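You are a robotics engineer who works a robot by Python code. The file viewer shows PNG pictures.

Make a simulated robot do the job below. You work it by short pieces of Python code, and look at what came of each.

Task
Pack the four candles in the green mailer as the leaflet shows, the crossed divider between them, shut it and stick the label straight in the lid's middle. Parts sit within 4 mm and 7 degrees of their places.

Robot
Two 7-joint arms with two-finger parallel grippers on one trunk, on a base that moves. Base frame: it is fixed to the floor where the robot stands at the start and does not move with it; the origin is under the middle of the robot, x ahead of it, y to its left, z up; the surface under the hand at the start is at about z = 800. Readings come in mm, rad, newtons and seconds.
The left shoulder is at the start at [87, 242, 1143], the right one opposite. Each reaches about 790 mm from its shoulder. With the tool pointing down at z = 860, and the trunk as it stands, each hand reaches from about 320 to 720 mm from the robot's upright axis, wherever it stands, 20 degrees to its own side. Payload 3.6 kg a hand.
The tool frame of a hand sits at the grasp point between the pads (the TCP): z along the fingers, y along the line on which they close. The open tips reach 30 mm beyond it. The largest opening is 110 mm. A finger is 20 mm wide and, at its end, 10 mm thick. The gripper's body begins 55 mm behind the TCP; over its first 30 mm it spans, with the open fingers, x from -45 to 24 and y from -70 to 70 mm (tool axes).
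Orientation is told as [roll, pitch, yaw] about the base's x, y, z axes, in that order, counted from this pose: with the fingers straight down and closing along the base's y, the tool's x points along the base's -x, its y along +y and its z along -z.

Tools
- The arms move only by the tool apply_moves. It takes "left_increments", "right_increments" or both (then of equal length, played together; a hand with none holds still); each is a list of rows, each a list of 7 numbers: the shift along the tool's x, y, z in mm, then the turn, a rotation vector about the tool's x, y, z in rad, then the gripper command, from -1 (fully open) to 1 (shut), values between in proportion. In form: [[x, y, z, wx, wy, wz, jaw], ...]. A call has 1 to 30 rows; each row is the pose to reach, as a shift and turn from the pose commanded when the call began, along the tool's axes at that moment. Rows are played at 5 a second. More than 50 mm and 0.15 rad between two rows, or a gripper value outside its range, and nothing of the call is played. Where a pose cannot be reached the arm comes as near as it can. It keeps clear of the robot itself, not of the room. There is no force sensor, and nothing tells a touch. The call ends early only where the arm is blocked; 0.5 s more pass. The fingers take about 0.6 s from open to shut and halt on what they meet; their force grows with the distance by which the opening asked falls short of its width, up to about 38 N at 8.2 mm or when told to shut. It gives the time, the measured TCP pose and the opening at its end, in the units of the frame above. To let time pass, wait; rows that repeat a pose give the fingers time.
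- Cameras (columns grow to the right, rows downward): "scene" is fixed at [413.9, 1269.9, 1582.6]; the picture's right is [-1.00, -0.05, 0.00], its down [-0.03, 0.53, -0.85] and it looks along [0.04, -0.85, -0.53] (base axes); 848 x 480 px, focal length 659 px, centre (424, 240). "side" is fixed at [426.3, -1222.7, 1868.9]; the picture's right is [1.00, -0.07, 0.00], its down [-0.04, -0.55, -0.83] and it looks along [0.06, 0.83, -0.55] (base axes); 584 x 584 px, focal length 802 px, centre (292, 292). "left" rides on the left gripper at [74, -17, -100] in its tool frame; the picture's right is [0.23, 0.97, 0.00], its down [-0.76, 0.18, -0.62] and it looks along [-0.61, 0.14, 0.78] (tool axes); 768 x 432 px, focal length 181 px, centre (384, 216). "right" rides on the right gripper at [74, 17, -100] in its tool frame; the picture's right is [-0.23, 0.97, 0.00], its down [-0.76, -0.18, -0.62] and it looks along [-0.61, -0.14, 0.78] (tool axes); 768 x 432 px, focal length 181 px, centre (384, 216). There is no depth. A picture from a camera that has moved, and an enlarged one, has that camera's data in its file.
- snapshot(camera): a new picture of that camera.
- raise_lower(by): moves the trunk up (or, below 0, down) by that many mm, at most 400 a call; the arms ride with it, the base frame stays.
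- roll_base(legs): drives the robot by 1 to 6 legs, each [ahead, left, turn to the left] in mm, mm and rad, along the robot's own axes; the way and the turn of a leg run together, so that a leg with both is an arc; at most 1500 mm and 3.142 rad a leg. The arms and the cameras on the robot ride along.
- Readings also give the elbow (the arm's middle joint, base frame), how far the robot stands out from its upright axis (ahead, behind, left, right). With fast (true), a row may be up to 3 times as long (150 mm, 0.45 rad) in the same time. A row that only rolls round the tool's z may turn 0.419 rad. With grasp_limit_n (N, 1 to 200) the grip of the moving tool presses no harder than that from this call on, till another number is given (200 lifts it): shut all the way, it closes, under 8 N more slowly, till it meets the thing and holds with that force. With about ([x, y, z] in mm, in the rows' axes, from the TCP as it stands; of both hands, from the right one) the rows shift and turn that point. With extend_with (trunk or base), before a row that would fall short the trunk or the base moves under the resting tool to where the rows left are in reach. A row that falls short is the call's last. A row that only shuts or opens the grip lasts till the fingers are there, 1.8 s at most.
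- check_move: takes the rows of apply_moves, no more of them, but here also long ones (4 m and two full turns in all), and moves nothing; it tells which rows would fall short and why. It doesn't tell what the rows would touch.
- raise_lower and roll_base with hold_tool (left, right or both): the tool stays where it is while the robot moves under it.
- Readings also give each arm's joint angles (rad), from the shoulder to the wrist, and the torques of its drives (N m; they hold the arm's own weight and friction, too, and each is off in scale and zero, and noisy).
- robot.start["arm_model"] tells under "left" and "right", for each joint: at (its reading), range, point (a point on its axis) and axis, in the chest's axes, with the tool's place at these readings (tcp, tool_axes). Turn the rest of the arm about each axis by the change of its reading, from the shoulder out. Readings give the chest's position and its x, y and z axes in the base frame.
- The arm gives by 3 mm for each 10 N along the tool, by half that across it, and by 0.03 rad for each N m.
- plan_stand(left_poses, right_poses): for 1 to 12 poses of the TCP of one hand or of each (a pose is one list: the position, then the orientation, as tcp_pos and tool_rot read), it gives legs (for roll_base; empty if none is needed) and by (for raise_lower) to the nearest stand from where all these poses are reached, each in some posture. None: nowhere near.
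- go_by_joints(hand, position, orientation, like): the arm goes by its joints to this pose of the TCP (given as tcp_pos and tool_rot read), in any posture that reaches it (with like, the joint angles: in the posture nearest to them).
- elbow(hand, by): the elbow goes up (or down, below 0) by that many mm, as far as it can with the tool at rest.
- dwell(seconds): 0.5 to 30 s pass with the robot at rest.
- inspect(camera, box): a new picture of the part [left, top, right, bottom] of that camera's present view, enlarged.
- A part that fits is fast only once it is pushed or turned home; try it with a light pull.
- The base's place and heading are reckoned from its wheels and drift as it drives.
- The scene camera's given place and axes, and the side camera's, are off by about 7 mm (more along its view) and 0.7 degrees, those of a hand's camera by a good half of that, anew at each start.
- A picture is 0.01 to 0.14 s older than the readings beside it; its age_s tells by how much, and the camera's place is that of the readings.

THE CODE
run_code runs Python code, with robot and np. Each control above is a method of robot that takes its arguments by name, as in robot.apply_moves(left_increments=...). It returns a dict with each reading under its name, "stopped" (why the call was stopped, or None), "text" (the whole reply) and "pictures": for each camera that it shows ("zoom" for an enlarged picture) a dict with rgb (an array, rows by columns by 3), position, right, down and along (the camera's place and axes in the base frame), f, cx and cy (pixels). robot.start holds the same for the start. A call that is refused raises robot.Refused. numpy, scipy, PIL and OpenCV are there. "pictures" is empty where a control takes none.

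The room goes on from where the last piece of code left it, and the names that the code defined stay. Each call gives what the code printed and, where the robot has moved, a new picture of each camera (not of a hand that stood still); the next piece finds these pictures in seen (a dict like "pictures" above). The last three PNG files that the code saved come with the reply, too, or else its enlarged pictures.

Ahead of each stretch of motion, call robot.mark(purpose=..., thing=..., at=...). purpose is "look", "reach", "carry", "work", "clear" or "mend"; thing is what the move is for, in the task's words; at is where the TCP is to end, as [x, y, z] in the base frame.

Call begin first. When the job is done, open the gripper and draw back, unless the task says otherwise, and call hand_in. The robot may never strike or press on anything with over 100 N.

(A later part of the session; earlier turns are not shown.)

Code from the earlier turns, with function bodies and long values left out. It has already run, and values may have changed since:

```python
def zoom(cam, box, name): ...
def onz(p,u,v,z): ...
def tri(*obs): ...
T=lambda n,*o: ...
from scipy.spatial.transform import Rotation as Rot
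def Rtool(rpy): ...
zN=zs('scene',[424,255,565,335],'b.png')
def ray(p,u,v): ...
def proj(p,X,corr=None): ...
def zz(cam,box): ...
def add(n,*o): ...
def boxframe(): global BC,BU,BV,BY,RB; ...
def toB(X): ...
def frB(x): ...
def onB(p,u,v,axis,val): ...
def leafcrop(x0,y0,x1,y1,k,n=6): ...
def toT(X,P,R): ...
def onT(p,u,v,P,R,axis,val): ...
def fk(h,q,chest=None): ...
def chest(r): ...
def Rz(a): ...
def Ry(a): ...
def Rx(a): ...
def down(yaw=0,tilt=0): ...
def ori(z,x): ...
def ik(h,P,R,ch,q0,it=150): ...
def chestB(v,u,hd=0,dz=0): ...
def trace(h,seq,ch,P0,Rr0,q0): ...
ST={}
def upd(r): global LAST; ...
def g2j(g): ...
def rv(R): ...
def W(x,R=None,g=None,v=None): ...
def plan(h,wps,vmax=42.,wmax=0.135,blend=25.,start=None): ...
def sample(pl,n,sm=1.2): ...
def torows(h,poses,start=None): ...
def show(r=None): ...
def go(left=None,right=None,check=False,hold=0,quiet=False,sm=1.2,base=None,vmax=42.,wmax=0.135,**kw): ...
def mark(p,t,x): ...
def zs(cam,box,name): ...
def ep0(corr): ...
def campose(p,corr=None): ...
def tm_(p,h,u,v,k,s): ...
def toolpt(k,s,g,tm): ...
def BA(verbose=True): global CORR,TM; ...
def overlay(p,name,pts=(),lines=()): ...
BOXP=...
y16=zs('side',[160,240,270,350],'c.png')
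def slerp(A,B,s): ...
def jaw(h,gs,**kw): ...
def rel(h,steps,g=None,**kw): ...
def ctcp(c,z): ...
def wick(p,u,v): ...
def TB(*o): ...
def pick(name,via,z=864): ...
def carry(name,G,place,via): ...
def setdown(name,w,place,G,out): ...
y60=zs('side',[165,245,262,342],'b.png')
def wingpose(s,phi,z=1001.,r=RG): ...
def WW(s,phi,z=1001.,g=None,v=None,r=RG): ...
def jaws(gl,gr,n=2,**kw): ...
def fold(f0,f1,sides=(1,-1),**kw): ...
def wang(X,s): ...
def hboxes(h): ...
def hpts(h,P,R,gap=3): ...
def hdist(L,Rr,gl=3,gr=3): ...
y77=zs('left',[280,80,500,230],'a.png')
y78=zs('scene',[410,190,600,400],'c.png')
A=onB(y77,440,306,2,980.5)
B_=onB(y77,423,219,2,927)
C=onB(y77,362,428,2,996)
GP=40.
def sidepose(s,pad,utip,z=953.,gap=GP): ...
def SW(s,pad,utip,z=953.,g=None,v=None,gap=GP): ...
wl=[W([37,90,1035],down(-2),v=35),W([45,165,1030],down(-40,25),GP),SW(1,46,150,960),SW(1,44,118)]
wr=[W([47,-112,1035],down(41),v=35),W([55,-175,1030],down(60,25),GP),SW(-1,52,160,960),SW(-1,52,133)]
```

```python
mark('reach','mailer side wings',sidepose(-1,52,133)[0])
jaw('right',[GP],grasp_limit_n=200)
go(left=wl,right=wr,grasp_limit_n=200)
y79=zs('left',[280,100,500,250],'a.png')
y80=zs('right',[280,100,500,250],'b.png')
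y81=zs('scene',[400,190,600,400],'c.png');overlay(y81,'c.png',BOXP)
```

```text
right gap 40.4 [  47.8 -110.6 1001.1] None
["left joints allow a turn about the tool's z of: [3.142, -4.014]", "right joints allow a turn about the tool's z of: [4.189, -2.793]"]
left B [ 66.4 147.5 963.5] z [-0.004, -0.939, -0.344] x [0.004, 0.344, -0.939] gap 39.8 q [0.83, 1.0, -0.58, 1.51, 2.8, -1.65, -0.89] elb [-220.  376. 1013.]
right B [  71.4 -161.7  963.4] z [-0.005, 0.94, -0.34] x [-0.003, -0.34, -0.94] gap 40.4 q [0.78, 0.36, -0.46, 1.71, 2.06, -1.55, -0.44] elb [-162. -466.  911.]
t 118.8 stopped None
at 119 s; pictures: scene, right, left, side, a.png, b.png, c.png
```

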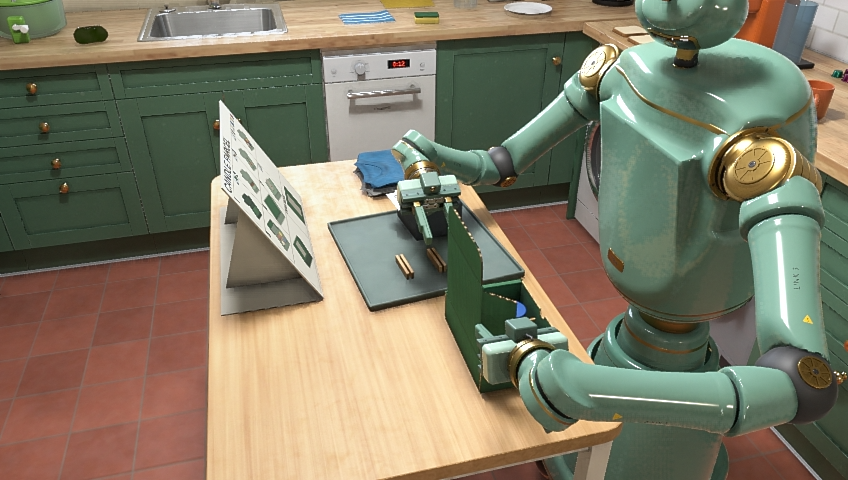

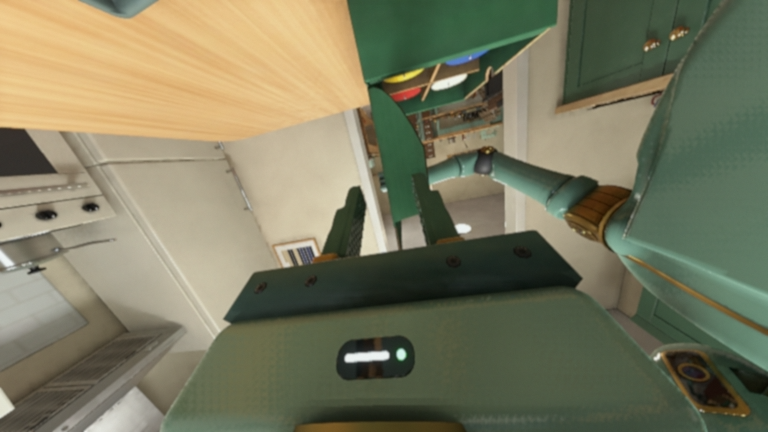

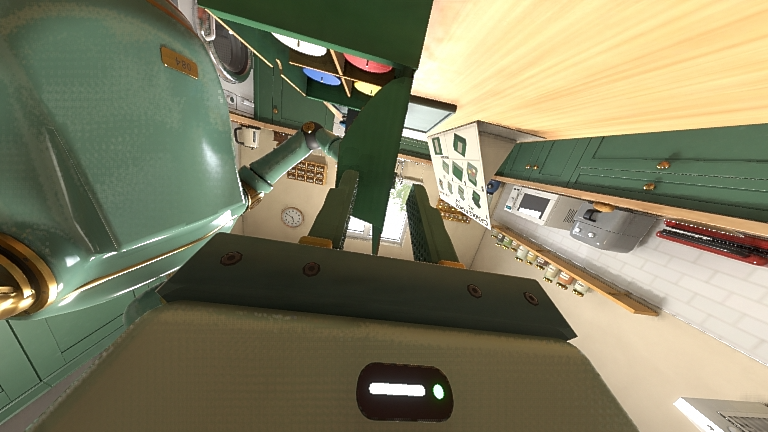

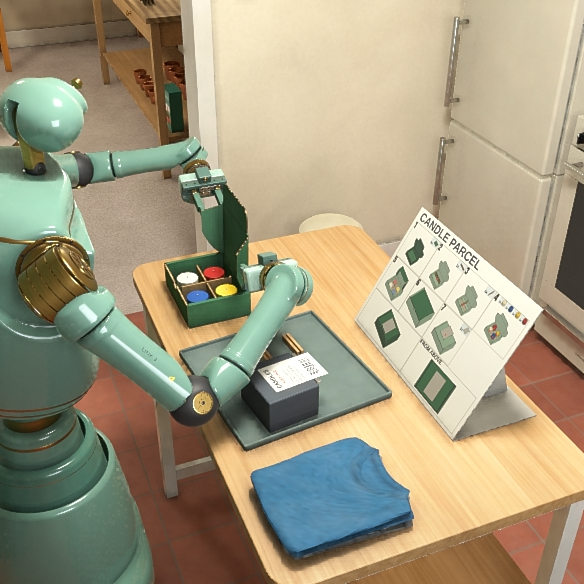

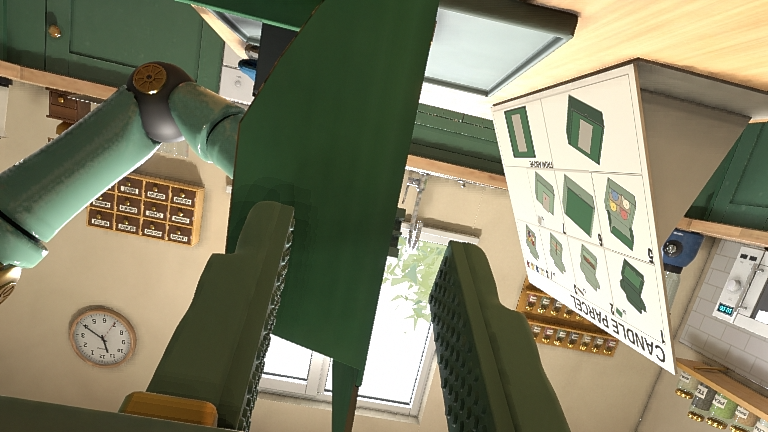

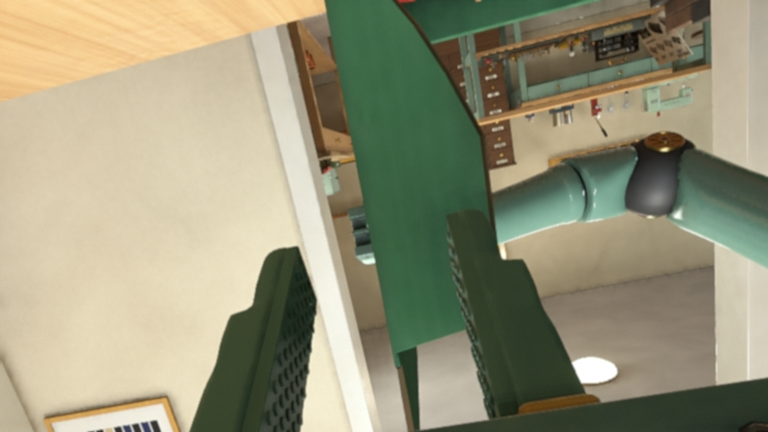

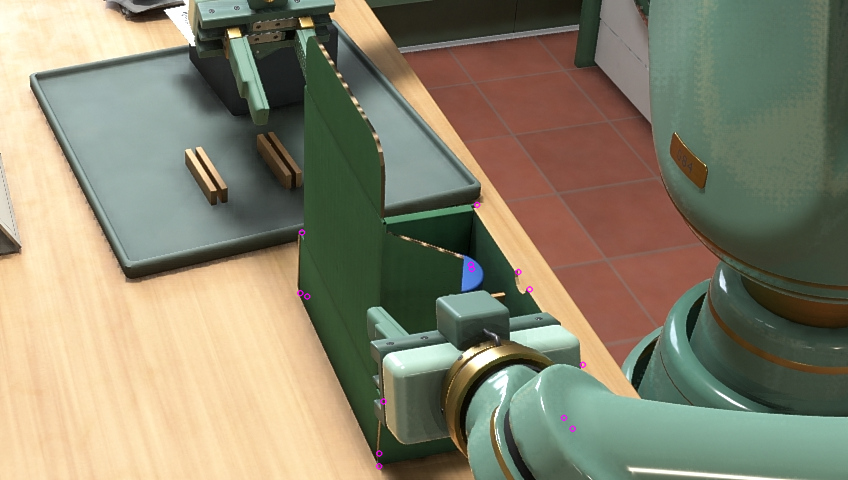

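```python
print('back L',onB(y79,399,200,1,87),onB(y79,364,370,1,87),'R',onB(y80,362,200,1,-87),onB(y80,393,355,1,-87))
print('wing R low corner',onB(y80,481,130,2,927),'L',onB(y79,238,122,2,927))
```

```text
back L [ 73.3  87.  939.1] [ 74.3  87.  999.4] R [ 77.2 -87.  938.3] [ 78.2 -87.  999.3]
wing R low corner [  63.5 -324.9  927. ] L [ 25.1 116.7 927. ]
at 119 s; pictures: none, as the robot has not moved
```

```python
mark('work','mailer side wings',sidepose(-1,42,58)[0])
go(left=[SW(1,43,106,v=12),SW(1,41,92,v=8),SW(1,40.5,78,v=10)],right=[SW(-1,51,121,v=12),SW(-1,45.5,107,v=12),SW(-1,42.5,92,v=12),SW(-1,42,78,v=10)])
y82=zs('left',[280,60,500,230],'a.png')
y83=zs('right',[280,60,500,230],'b.png')
y84=zs('side',[150,170,290,330],'c.png');overlay(y84,'c.png',BOXP)
```

```text
["left joints allow a turn about the tool's z of: [3.142, -4.014]", "right joints allow a turn about the tool's z of: [4.189, -2.793]"]
left B [ 58.4 105.9 962.3] z [0.004, -0.939, -0.345] x [0.001, 0.345, -0.939] gap 39.8 q [0.8, 0.97, -0.59, 1.64, 2.68, -1.5, -0.86] elb [-220.  370.  999.]
right B [  62.5 -107.1  961.9] z [-0.0, 0.94, -0.342] x [-0.001, -0.342, -0.94] gap 40.3 q [0.78, 0.26, -0.52, 1.73, 1.91, -1.49, -0.38] elb [-157. -429.  904.]
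t 120.7 stopped None
at 121 s; pictures: scene, right, left, side, a.png, b.png, c.png
```

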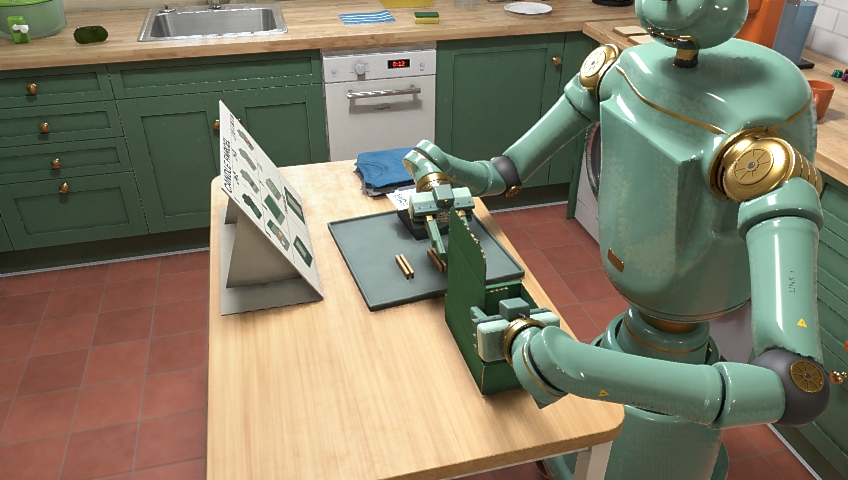

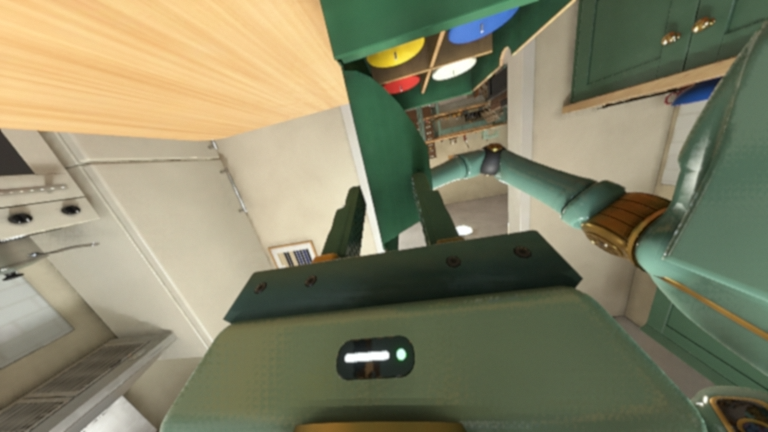

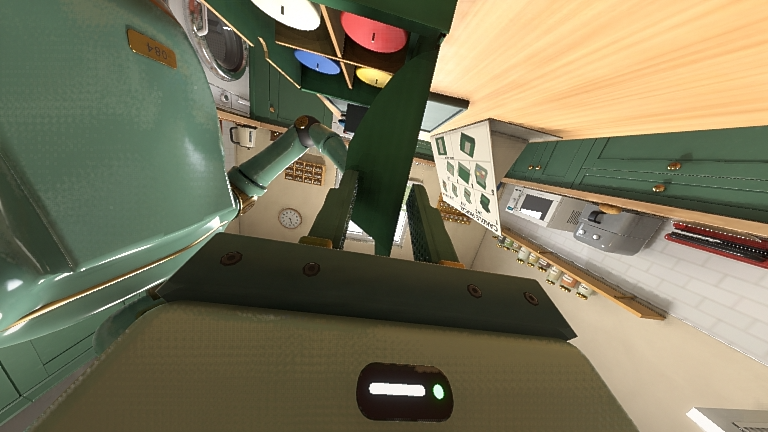

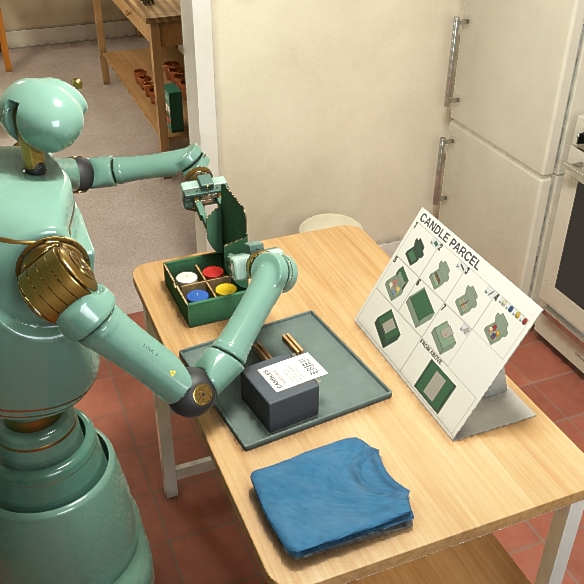

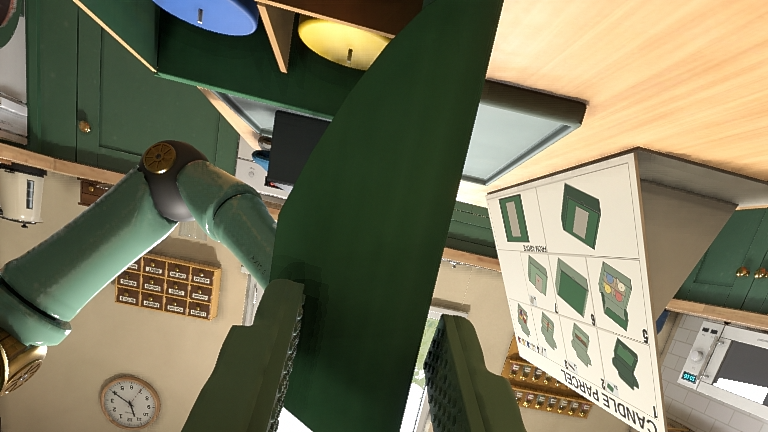

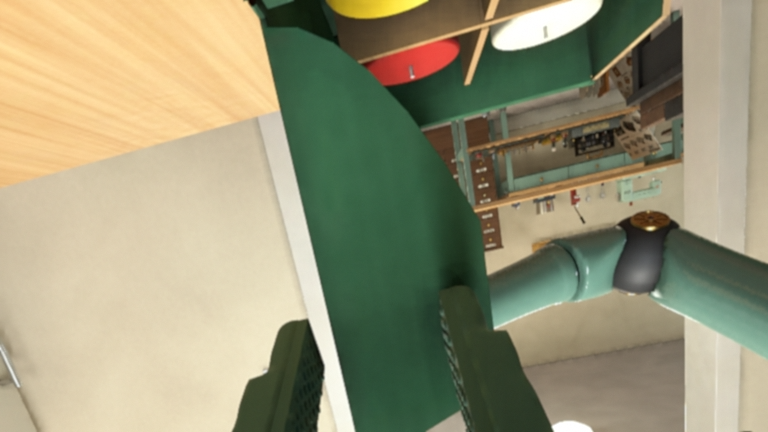

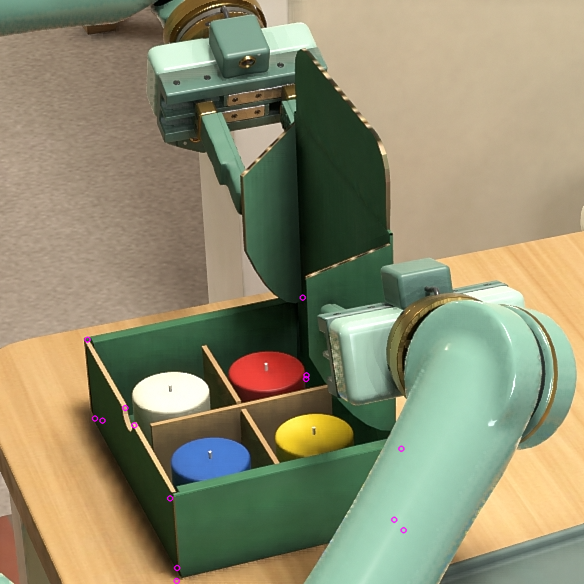

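```python
print(onB(y84,174,492,2,863),onB(y84,85,340,2,863),'back',onB(y82,432,300,1,89),onB(y83,328,320,1,-85))
go(left=[SW(1,38,60,v=9)],right=[SW(-1,41,56,v=9)],quiet=True)
y85=zs('side',[150,170,290,330],'a.png')
GE=12.
go(left=[SW(1,74.5-GE,59,g=GE,gap=GE,v=5)],right=[SW(-1,77.5-GE,55,g=GE,gap=GE,v=5)],hold=1,grasp_limit_n=15)
y86=zs('side',[150,170,290,330],'b.png')
y87=zs('left',[280,60,500,230],'c.png')
```

```text
[-69.9 -94.4 863. ] [-75.6  97.7 863. ] back [ 72.3  89.  939.8] [ 78.7 -85.  943.9]
["left joints allow a turn about the tool's z of: [3.142, -4.014]", "right joints allow a turn about the tool's z of: [4.189, -2.618]"]
["left joints allow a turn about the tool's z of: [3.142, -4.014]", "right joints allow a turn about the tool's z of: [4.189, -2.618]"]
left B [ 68.3  86.  963.2] z [-0.001, -0.938, -0.346] x [-0.0, 0.346, -0.938] gap 13.9 q [0.85, 0.92, -0.61, 1.62, 2.63, -1.49, -0.83] elb [-204.  355.  998.]
right B [ 70.9 -83.4 964.3] z [-0.003, 0.94, -0.34] x [0.001, -0.34, -0.94] gap 14.3 q [0.82, 0.19, -0.55, 1.66, 1.87, -1.47, -0.4] elb [-146. -408.  907.]
t 123.4 stopped None
at 124 s; pictures: scene, right, left, side, a.png, b.png, c.png
```

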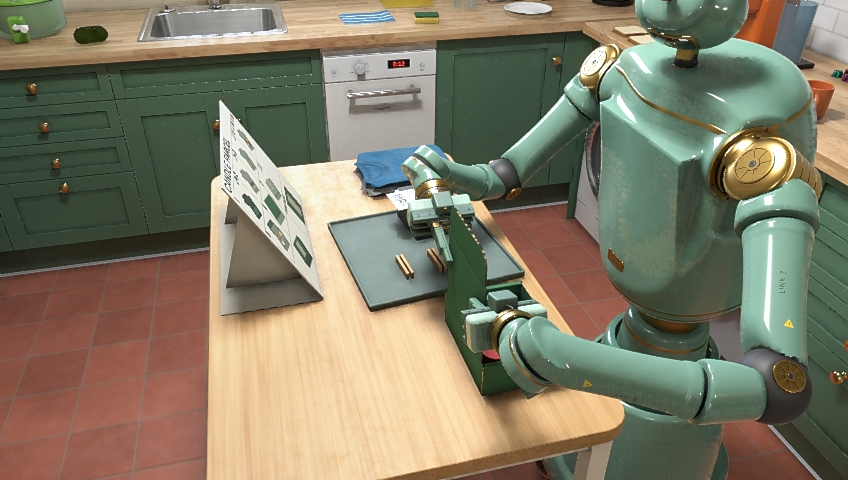

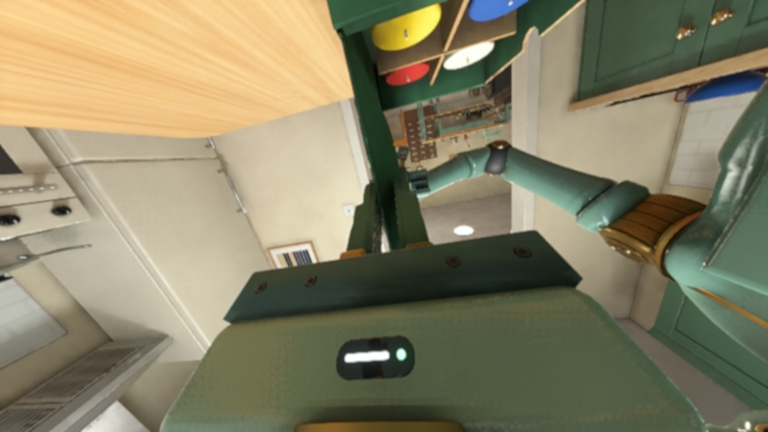

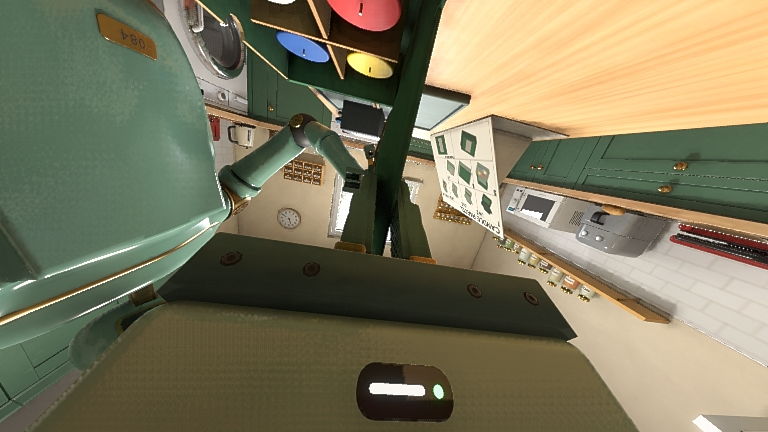

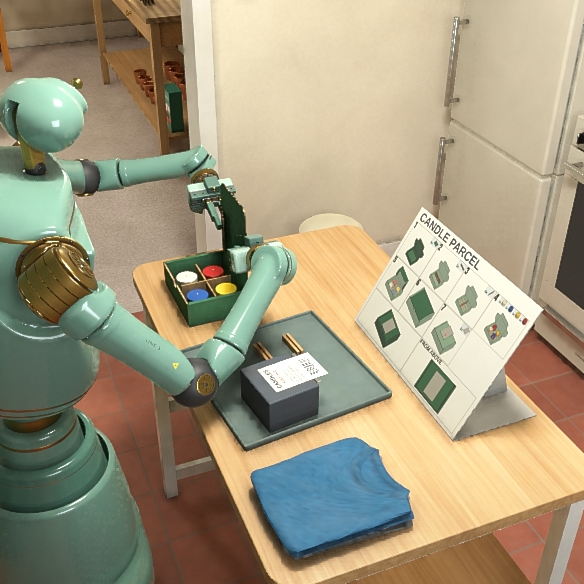

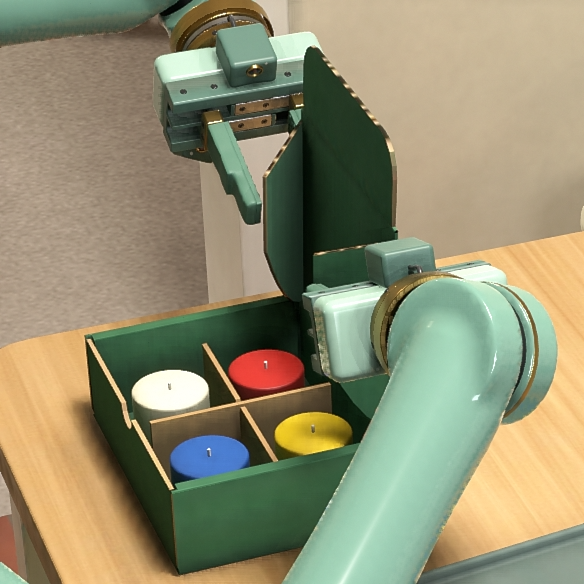

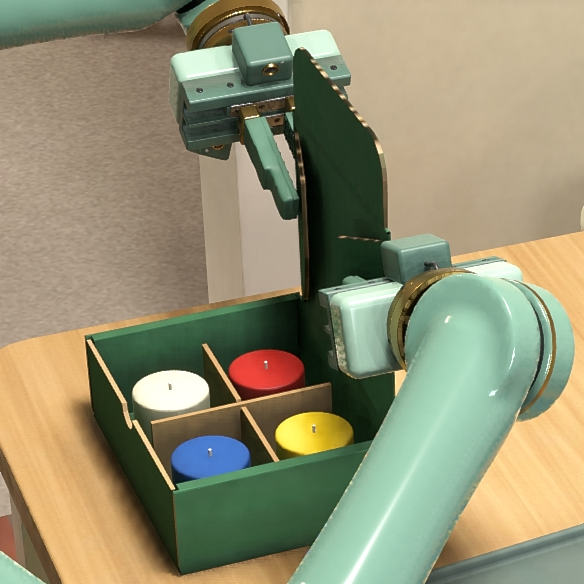

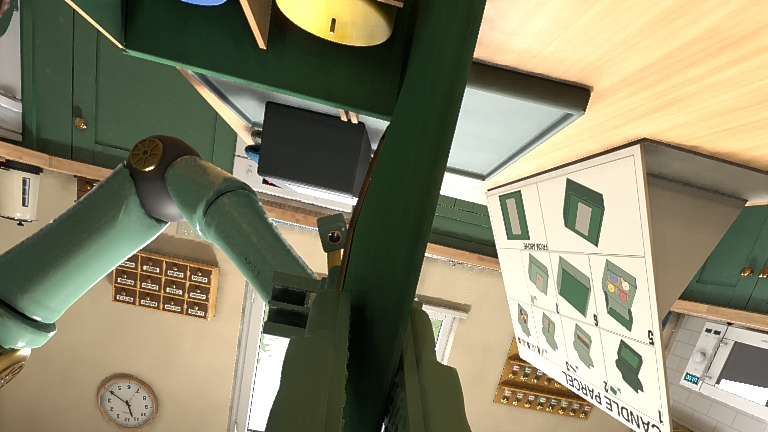

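```python
print('R tip',onB(y86,338,237,2,980),'R root',onB(y86,382,241,2,999),'L tip',onB(y86,298,134,2,980),'L low',onB(y86,303,220,2,927),'corner',onB(y86,387,232,2,1006))
y88=zs('scene',[420,200,560,340],'a.png')
y89=zs('side',[205,180,270,270],'b.png')
print({h:(ST[h]['tau']).round(2).tolist() for h in ST})
```

```text
R tip [ 59.9 -31.4 980. ] R root [ 72.7 -78.  999. ] L tip [ 79.1 108.1 980. ] L low [ 74.   88.8 927. ] corner [  75.2  -80.6 1006. ]
{'left': [10.13, 6.19, 5.56, 2.71, 0.49, 0.2, 0.04], 'right': [13.23, -2.31, 4.52, 6.06, 0.29, 0.68, 0.06]}
at 124 s; pictures: a.png, b.png
```

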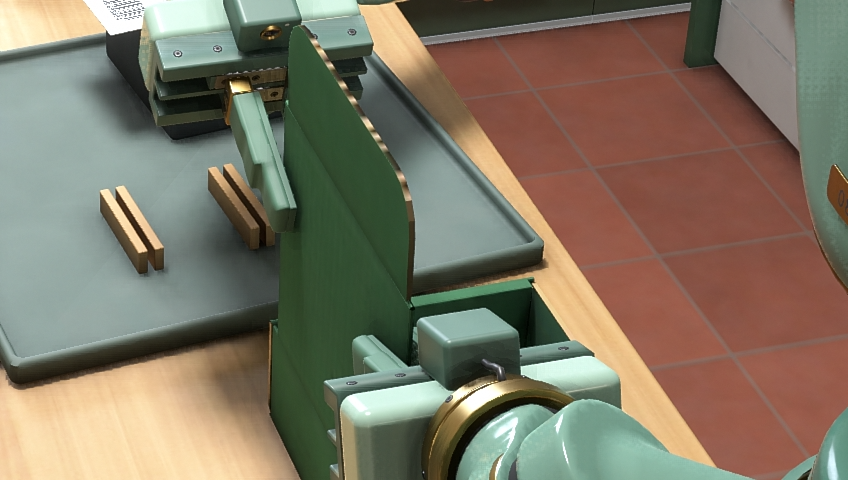

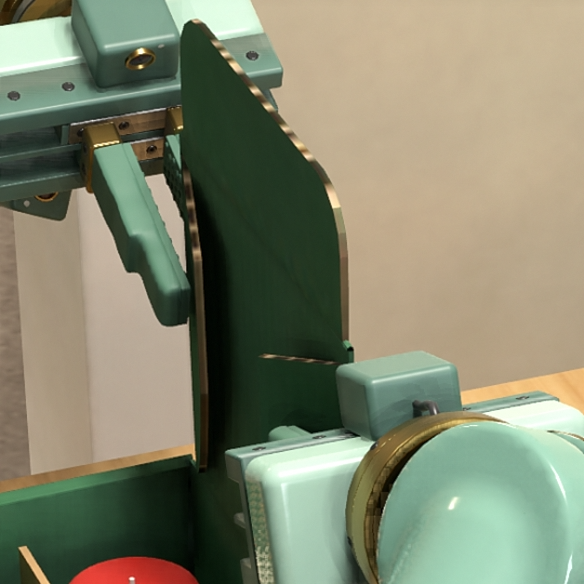

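```python
mark('clear','mailer side wings',sidepose(-1,42,120)[0])
go(left=[SW(1,38,63,g=GP,v=7),SW(1,39,92,v=12),SW(1,40,125,v=25)],right=[SW(-1,41,59,g=GP,v=7),SW(-1,42,88,v=12),SW(-1,43,121,v=25)],grasp_limit_n=200)
y90=zs('side',[150,170,290,330],'a.png')
y91=zs('left',[280,20,500,230],'b.png')
y92=zs('right',[280,20,500,230],'c.png')
```

```text
["left joints allow a turn about the tool's z of: [3.142, -3.84]", "right joints allow a turn about the tool's z of: [4.189, -2.793]"]
left B [ 59.3 153.2 964.4] z [0.002, -0.939, -0.344] x [-0.002, 0.344, -0.939] gap 40.5 q [0.8, 1.02, -0.56, 1.53, 2.8, -1.65, -0.89] elb [-229.  378. 1016.]
right B [  63.7 -147.3  962.3] z [0.002, 0.939, -0.343] x [0.007, -0.343, -0.939] gap 40.5 q [0.76, 0.35, -0.48, 1.75, 2.0, -1.52, -0.42] elb [-167. -460.  906.]
t 125.6 stopped None
at 126 s; pictures: scene, right, left, side, a.png, b.png, c.png
```

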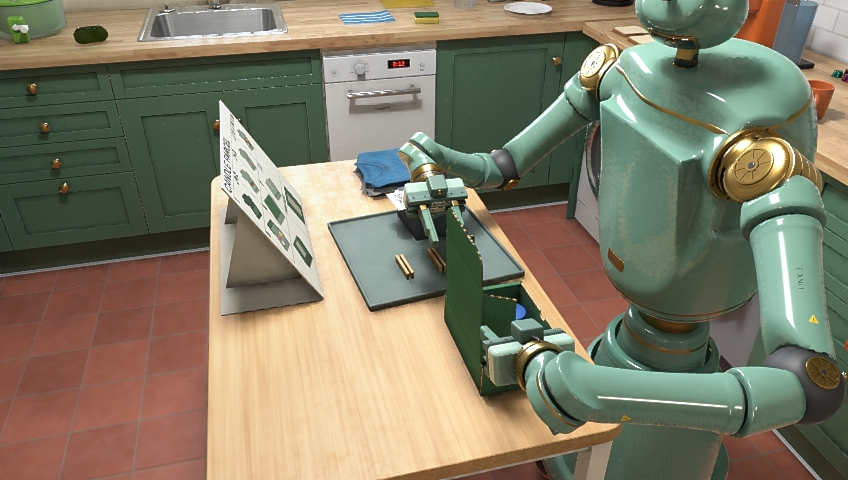

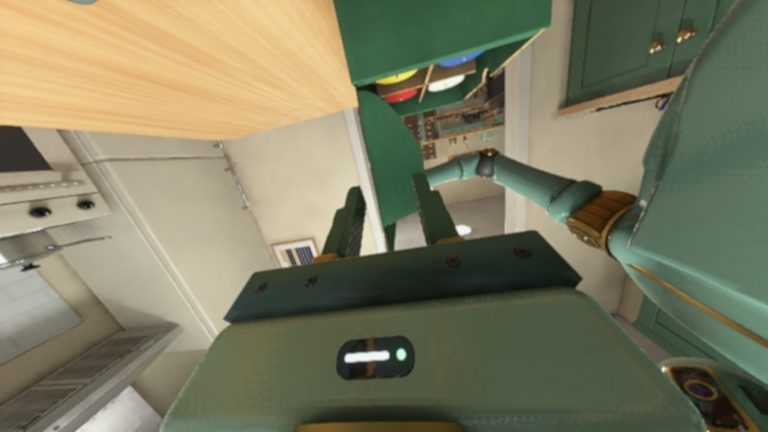

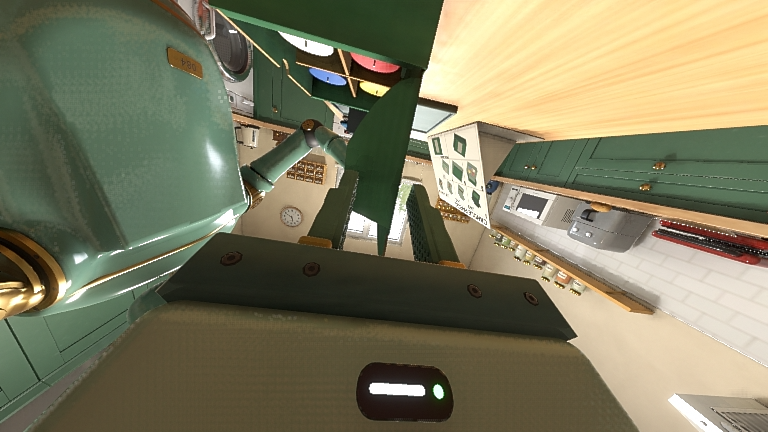

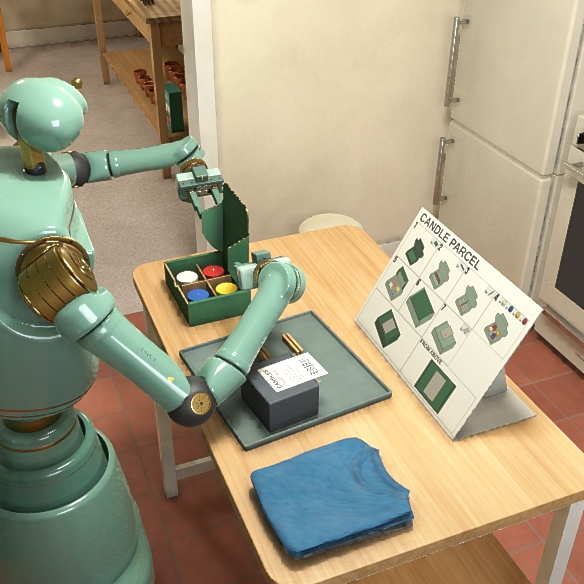

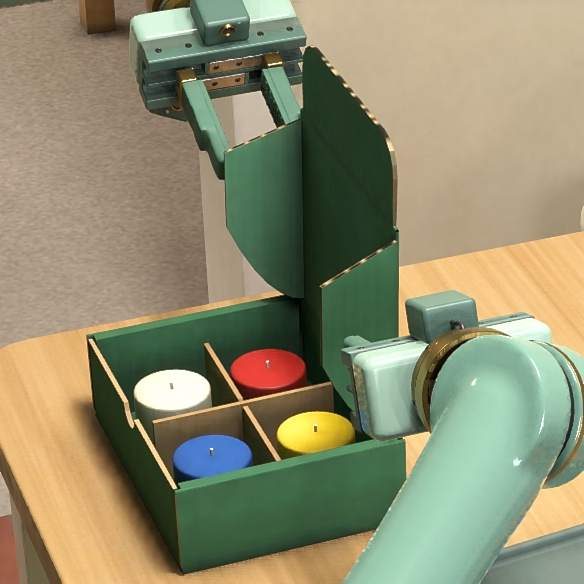

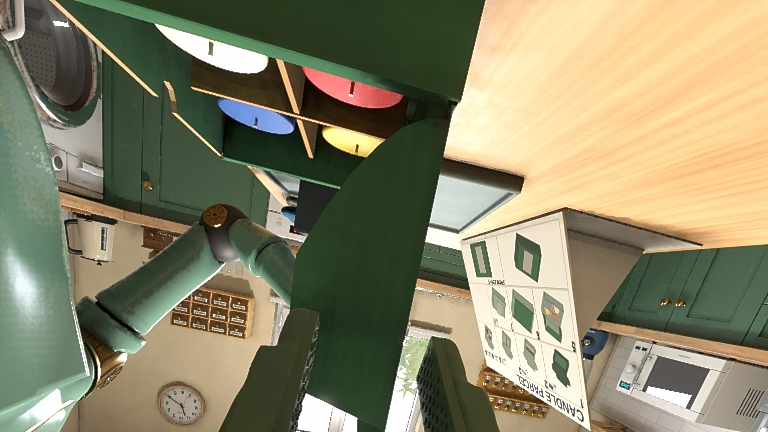

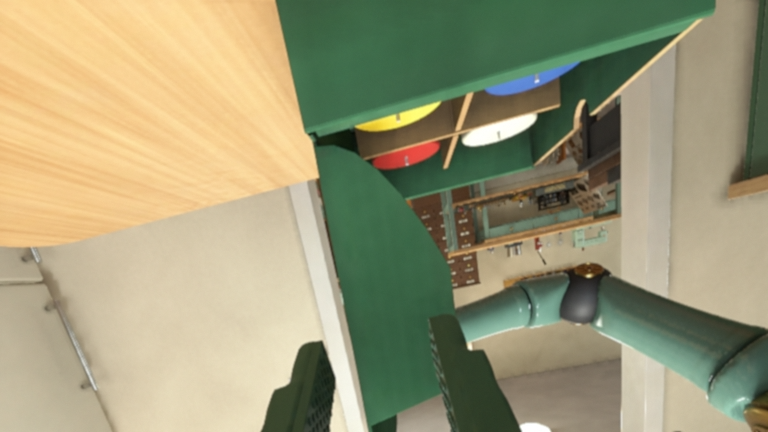

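```python
y93=zs('scene',[430,195,571,335],'a.png')
y94=zs('side',[160,240,258,338],'b.png')
y95=zs('side',[185,178,283,276],'c.png')
```

```text
at 126 s; pictures: a.png, b.png, c.png
```

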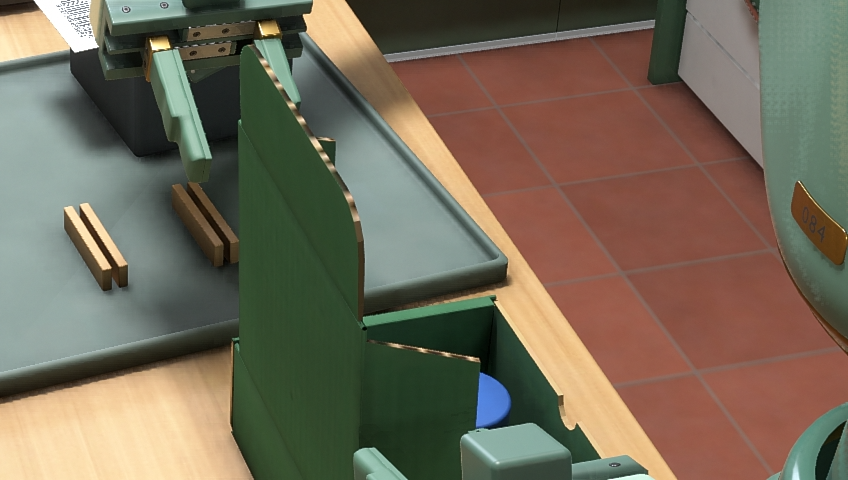

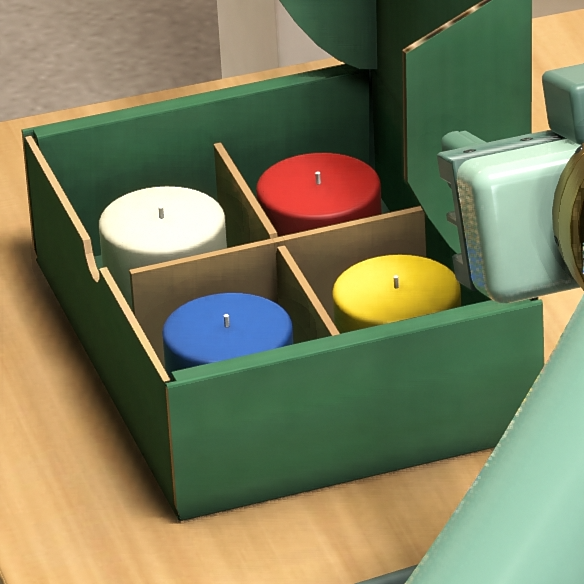

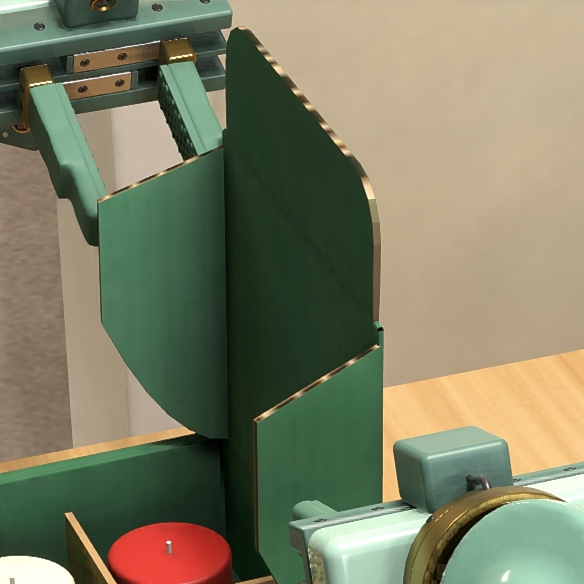

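```python
def refit(pairs):
    "pairs: (model v,u), measured box-frame point -> move the box frame"
    global BC,BY,RB
    A=np.array([p[0] for p in pairs],float);Bm=np.array([p[1][:2] for p in pairs],float)
    a=A-A.mean(0);b=Bm-Bm.mean(0);th=np.arctan2((a[:,0]*b[:,1]-a[:,1]*b[:,0]).sum(),(a*b).sum())
    Rr=Rz(np.degrees(th))[:2,:2];t=Bm.mean(0)-Rr@A.mean(0)
    print('shift',t,'turn',np.degrees(th).round(2),'res',(Bm-(A@Rr.T+t)).round(1).tolist())
    BC=frB([t[0],t[1],BC[2]]);BY+=th;RB=Rot.from_euler('z',BY).as_matrix()
BOX0=(BC.copy(),BY,RB.copy())
ref=lambda p,u,v:onB(p,u,v,2,863.2)
pairs=[(ref(y60,130,365)[:2],ref(y94,166,384)),(ref(y60,513,285)[:2],ref(y94,542,298)),(ref(y16,19,121)[:2],ref(y94,22,130)),(ref(zN,596,147)[:2],ref(y93,496,295)),(ref(zN,136,217)[:2],ref(y93,236,339))]
refit(pairs)
for n,o in dict(white=(161,209),red=(318,173),blue=(227,315),yellow=(396,276)).items(): print(n,onB(y94,*o,2,849.4))
print('wing L tip',TB((y95,99,200),(y93,478,360)),'root',TB((y95,222,147),(y93,369,341)))
print('wing R tip',TB((y95,255,419),(y93,334,140)),'root',onB(y95,378,346,2,999),'corner',TB((y95,381,324),(y93,240,121)),'cornerL',onB(y93,364,322,1,88))
print('tuck top',TB((y95,240,28),(y93,356,215)),onB(y93,252,45,1,-68))
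```

```text
shift [2.5 5.7] turn 1.18 res [[-0.6, -0.8], [0.3, 1.1], [0.9, 0.1], [0.3, -0.5], [-0.8, 0.1]]
white [-34.1  41.4 849.4]
red [ 32.1  43.2 849.4]
blue [-33.2 -41.8 849.4]
yellow [ 35.8 -40.8 849.4]
wing L tip ([26.2, 92.3, 981.7], [0.0, 0.0]) root ([75.6, 86.7, 998.0], [0.6, 0.6])
wing R tip ([26.0, -93.2, 981.7], [0.1, 0.1]) root [ 76.1 -88.6 999. ] corner ([78.4, -85.5, 1006.1], [0.2, 0.2]) cornerL [  78.3   88.  1009.6]
tuck top ([80.2, 73.4, 1054.8], [1.2, 1.2]) [  79.   -68.  1058.2]
at 126 s; pictures: none, as the robot has not moved
```

```python
TC=np.array([76.8,1003.5]);SL=35.;TU=15.
def tuckpose(al,rt=25.,back=0.,c=None):
    c=TC if c is None else c
    Q=Ry(-al);R=Q@down(-90,SL)
    tip=np.array([c[0],TU,c[1]])+Q@[0,0,rt]
    return tip-(30+back)*R[:,2],R
def TW(al,g=None,v=None,**k):
    P,R=tuckpose(al,**k);return W(P,R,g,v)
print(tuckpose(0),tuckpose(100))
wl=[W([66,150,1050],down(-90,55),26),W([78,90,1105],down(-90,40)),TW(-2,back=45)]
go(left=wl+[TW(-2)]+[TW(a) for a in range(10,101,10)],check=True)
```

```text
(array([  76.8,   32.2, 1053.1]), array([[-0. ,  1. ,  0. ],
       [ 0.8,  0. , -0.6],
       [-0.6,  0. , -0.8]])) (array([ 28. ,  32.2, 994.9]), array([[ 0.6, -0.2,  0.8],
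       [ 0.8,  0. , -0.6],
       [ 0.1,  1. ,  0.1]]))
21 rows: every row is in reach
at 126 s; pictures: scene, side
```

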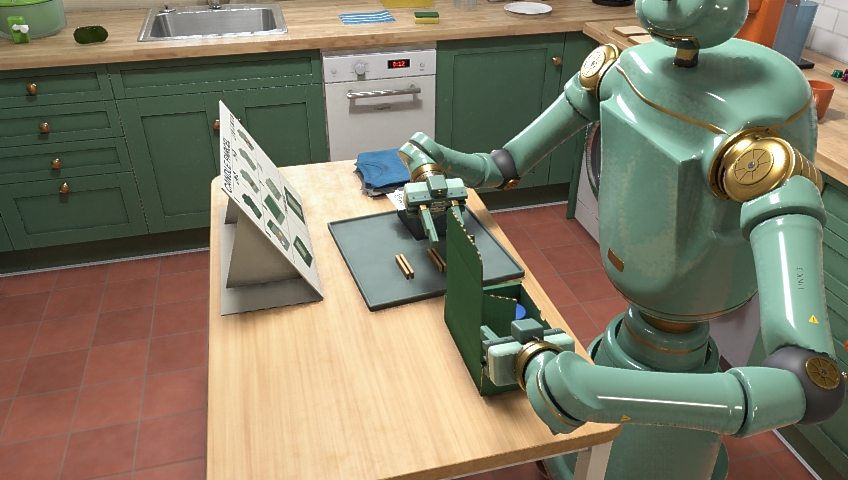

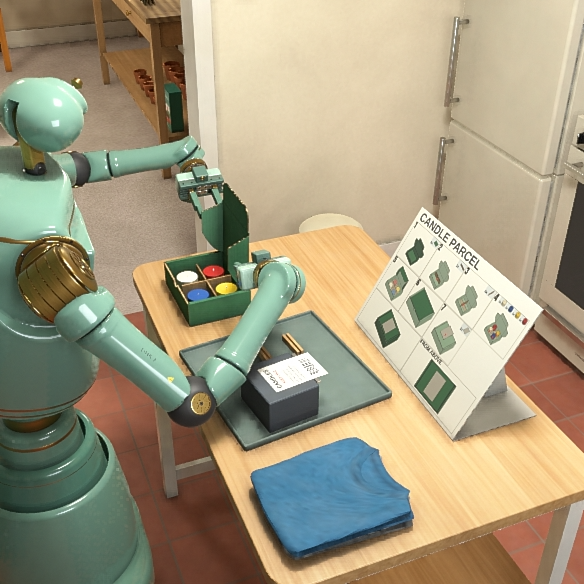

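```python
mark('reach','mailer front flap',tuckpose(-2)[0])
go(left=wl+[TW(-2,v=25)])
y96=zs('left',[280,100,500,250],'a.png')
y97=zs('side',[170,140,290,280],'b.png')
```

```text
["left joints allow a turn about the tool's z of: [3.665, -3.665]"]
left B [  78.8   31.2 1052.4] z [-0.03, -0.576, -0.817] x [-0.021, 0.818, -0.575] gap 26.5 q [1.46, 0.78, -0.93, 1.71, 2.42, -1.89, -0.02] elb [-110.  315. 1089.]
right B [  58.2 -154.2  962.3] z [0.023, 0.939, -0.343] x [-0.001, -0.343, -0.939] gap 40.5 q [0.76, 0.34, -0.48, 1.75, 2.0, -1.52, -0.42] elb [-177. -460.  908.]
t 127.6 stopped None
at 128 s; pictures: scene, left, side, a.png, b.png
```

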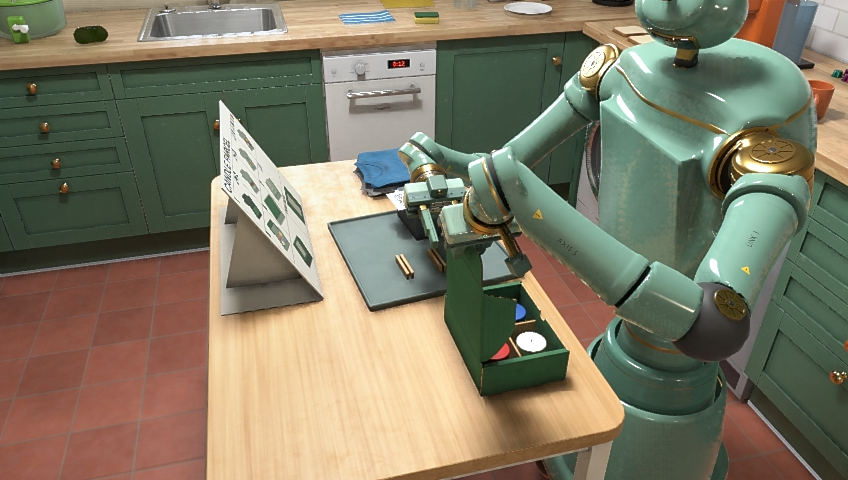

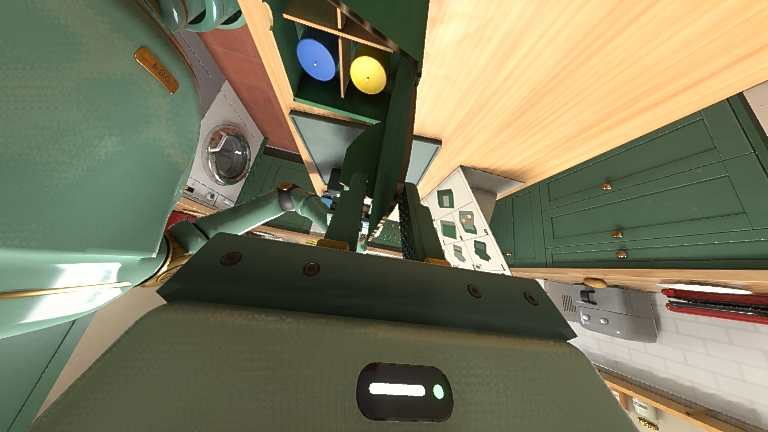

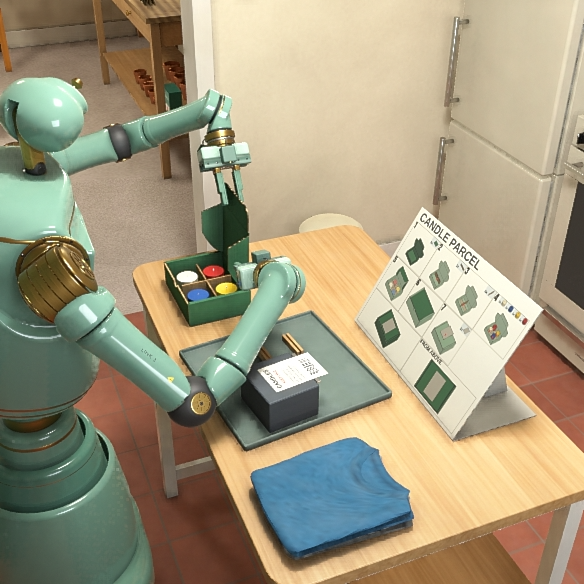

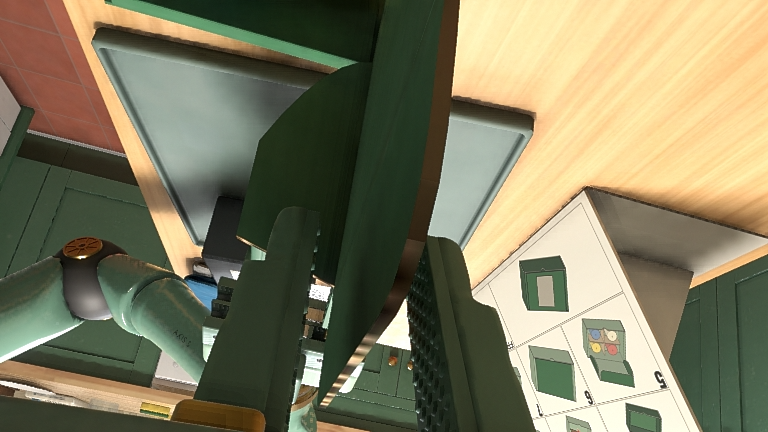

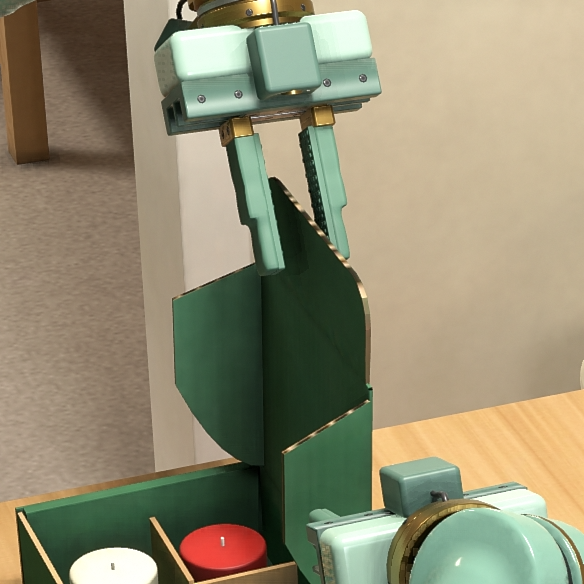

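```python
jaw('left',[0],grasp_limit_n=20);print(ST['left']['tau'])
mark('work','mailer front flap',tuckpose(102)[0])
def cpath(a): return np.array([76.8-4.3*min(1,(a+2)/50),1003.5-0.7*min(1,(a+2)/50)])
go(left=[TW(a,c=cpath(a)) for a in np.arange(4,61,4)],wmax=0.11)
print(ST['left']['tau'])
y98=zs('side',[150,170,290,330],'a.png');overlay(y98,'a.png',BOXP)
```

```text
left gap 2.2 [  77.3   31.7 1052.6] None
[14.5  1.   6.8  0.8  0.4  0.5  0. ]
["left joints allow a turn about the tool's z of: [2.793, -3.665]"]
left B [  30.4   31.7 1026.5] z [0.707, -0.571, -0.417] x [0.494, 0.821, -0.286] gap 2.2 q [0.7, 1.03, -0.53, 2.49, 1.06, -1.11, -0.39] elb [-235.  377. 1005.]
right B [  58.  -154.2  962.3] z [0.025, 0.939, -0.343] x [-0.001, -0.343, -0.939] gap 40.5 q [0.76, 0.34, -0.48, 1.75, 2.0, -1.52, -0.42] elb [-177. -460.  908.]
t 131.7 stopped None
[ 8.4  4.8  5.7  2.  -0.8  0.5 -0.2]
at 132 s; pictures: scene, left, side, a.png
```

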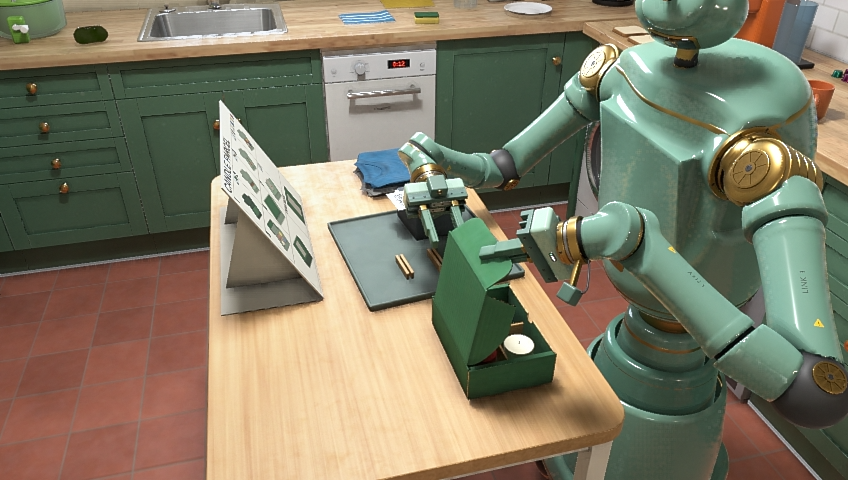

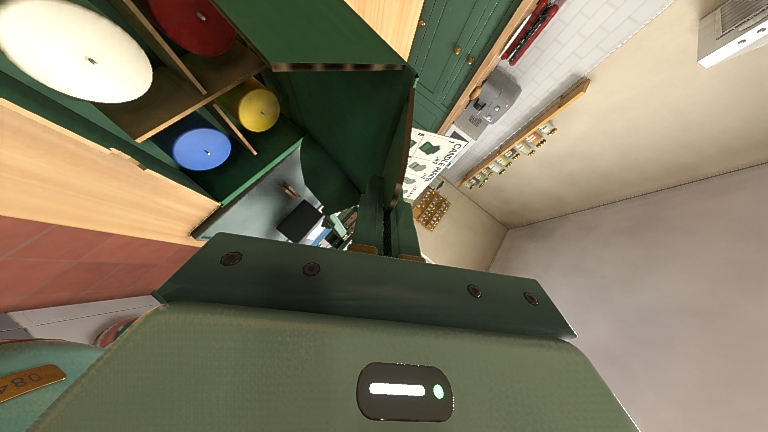

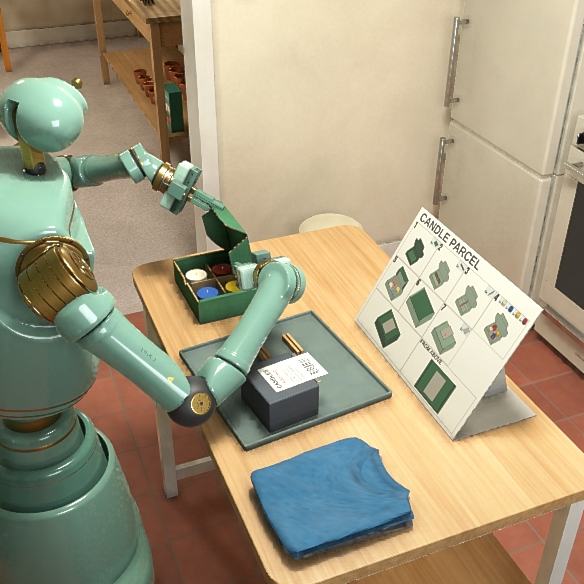

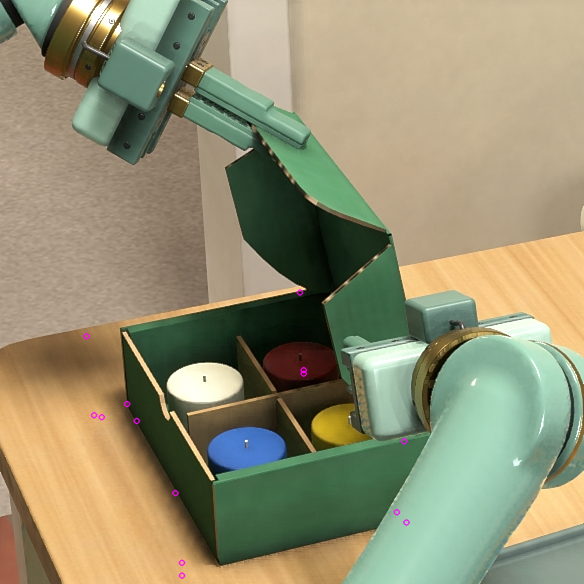

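```python
y99=zs('scene',[420,285,590,405],'a.png')
y100=zs('side',[165,235,263,333],'b.png')
y101=zs('scene',[410,205,551,325],'c.png')
```

```text
at 132 s; pictures: a.png, b.png, c.png
```

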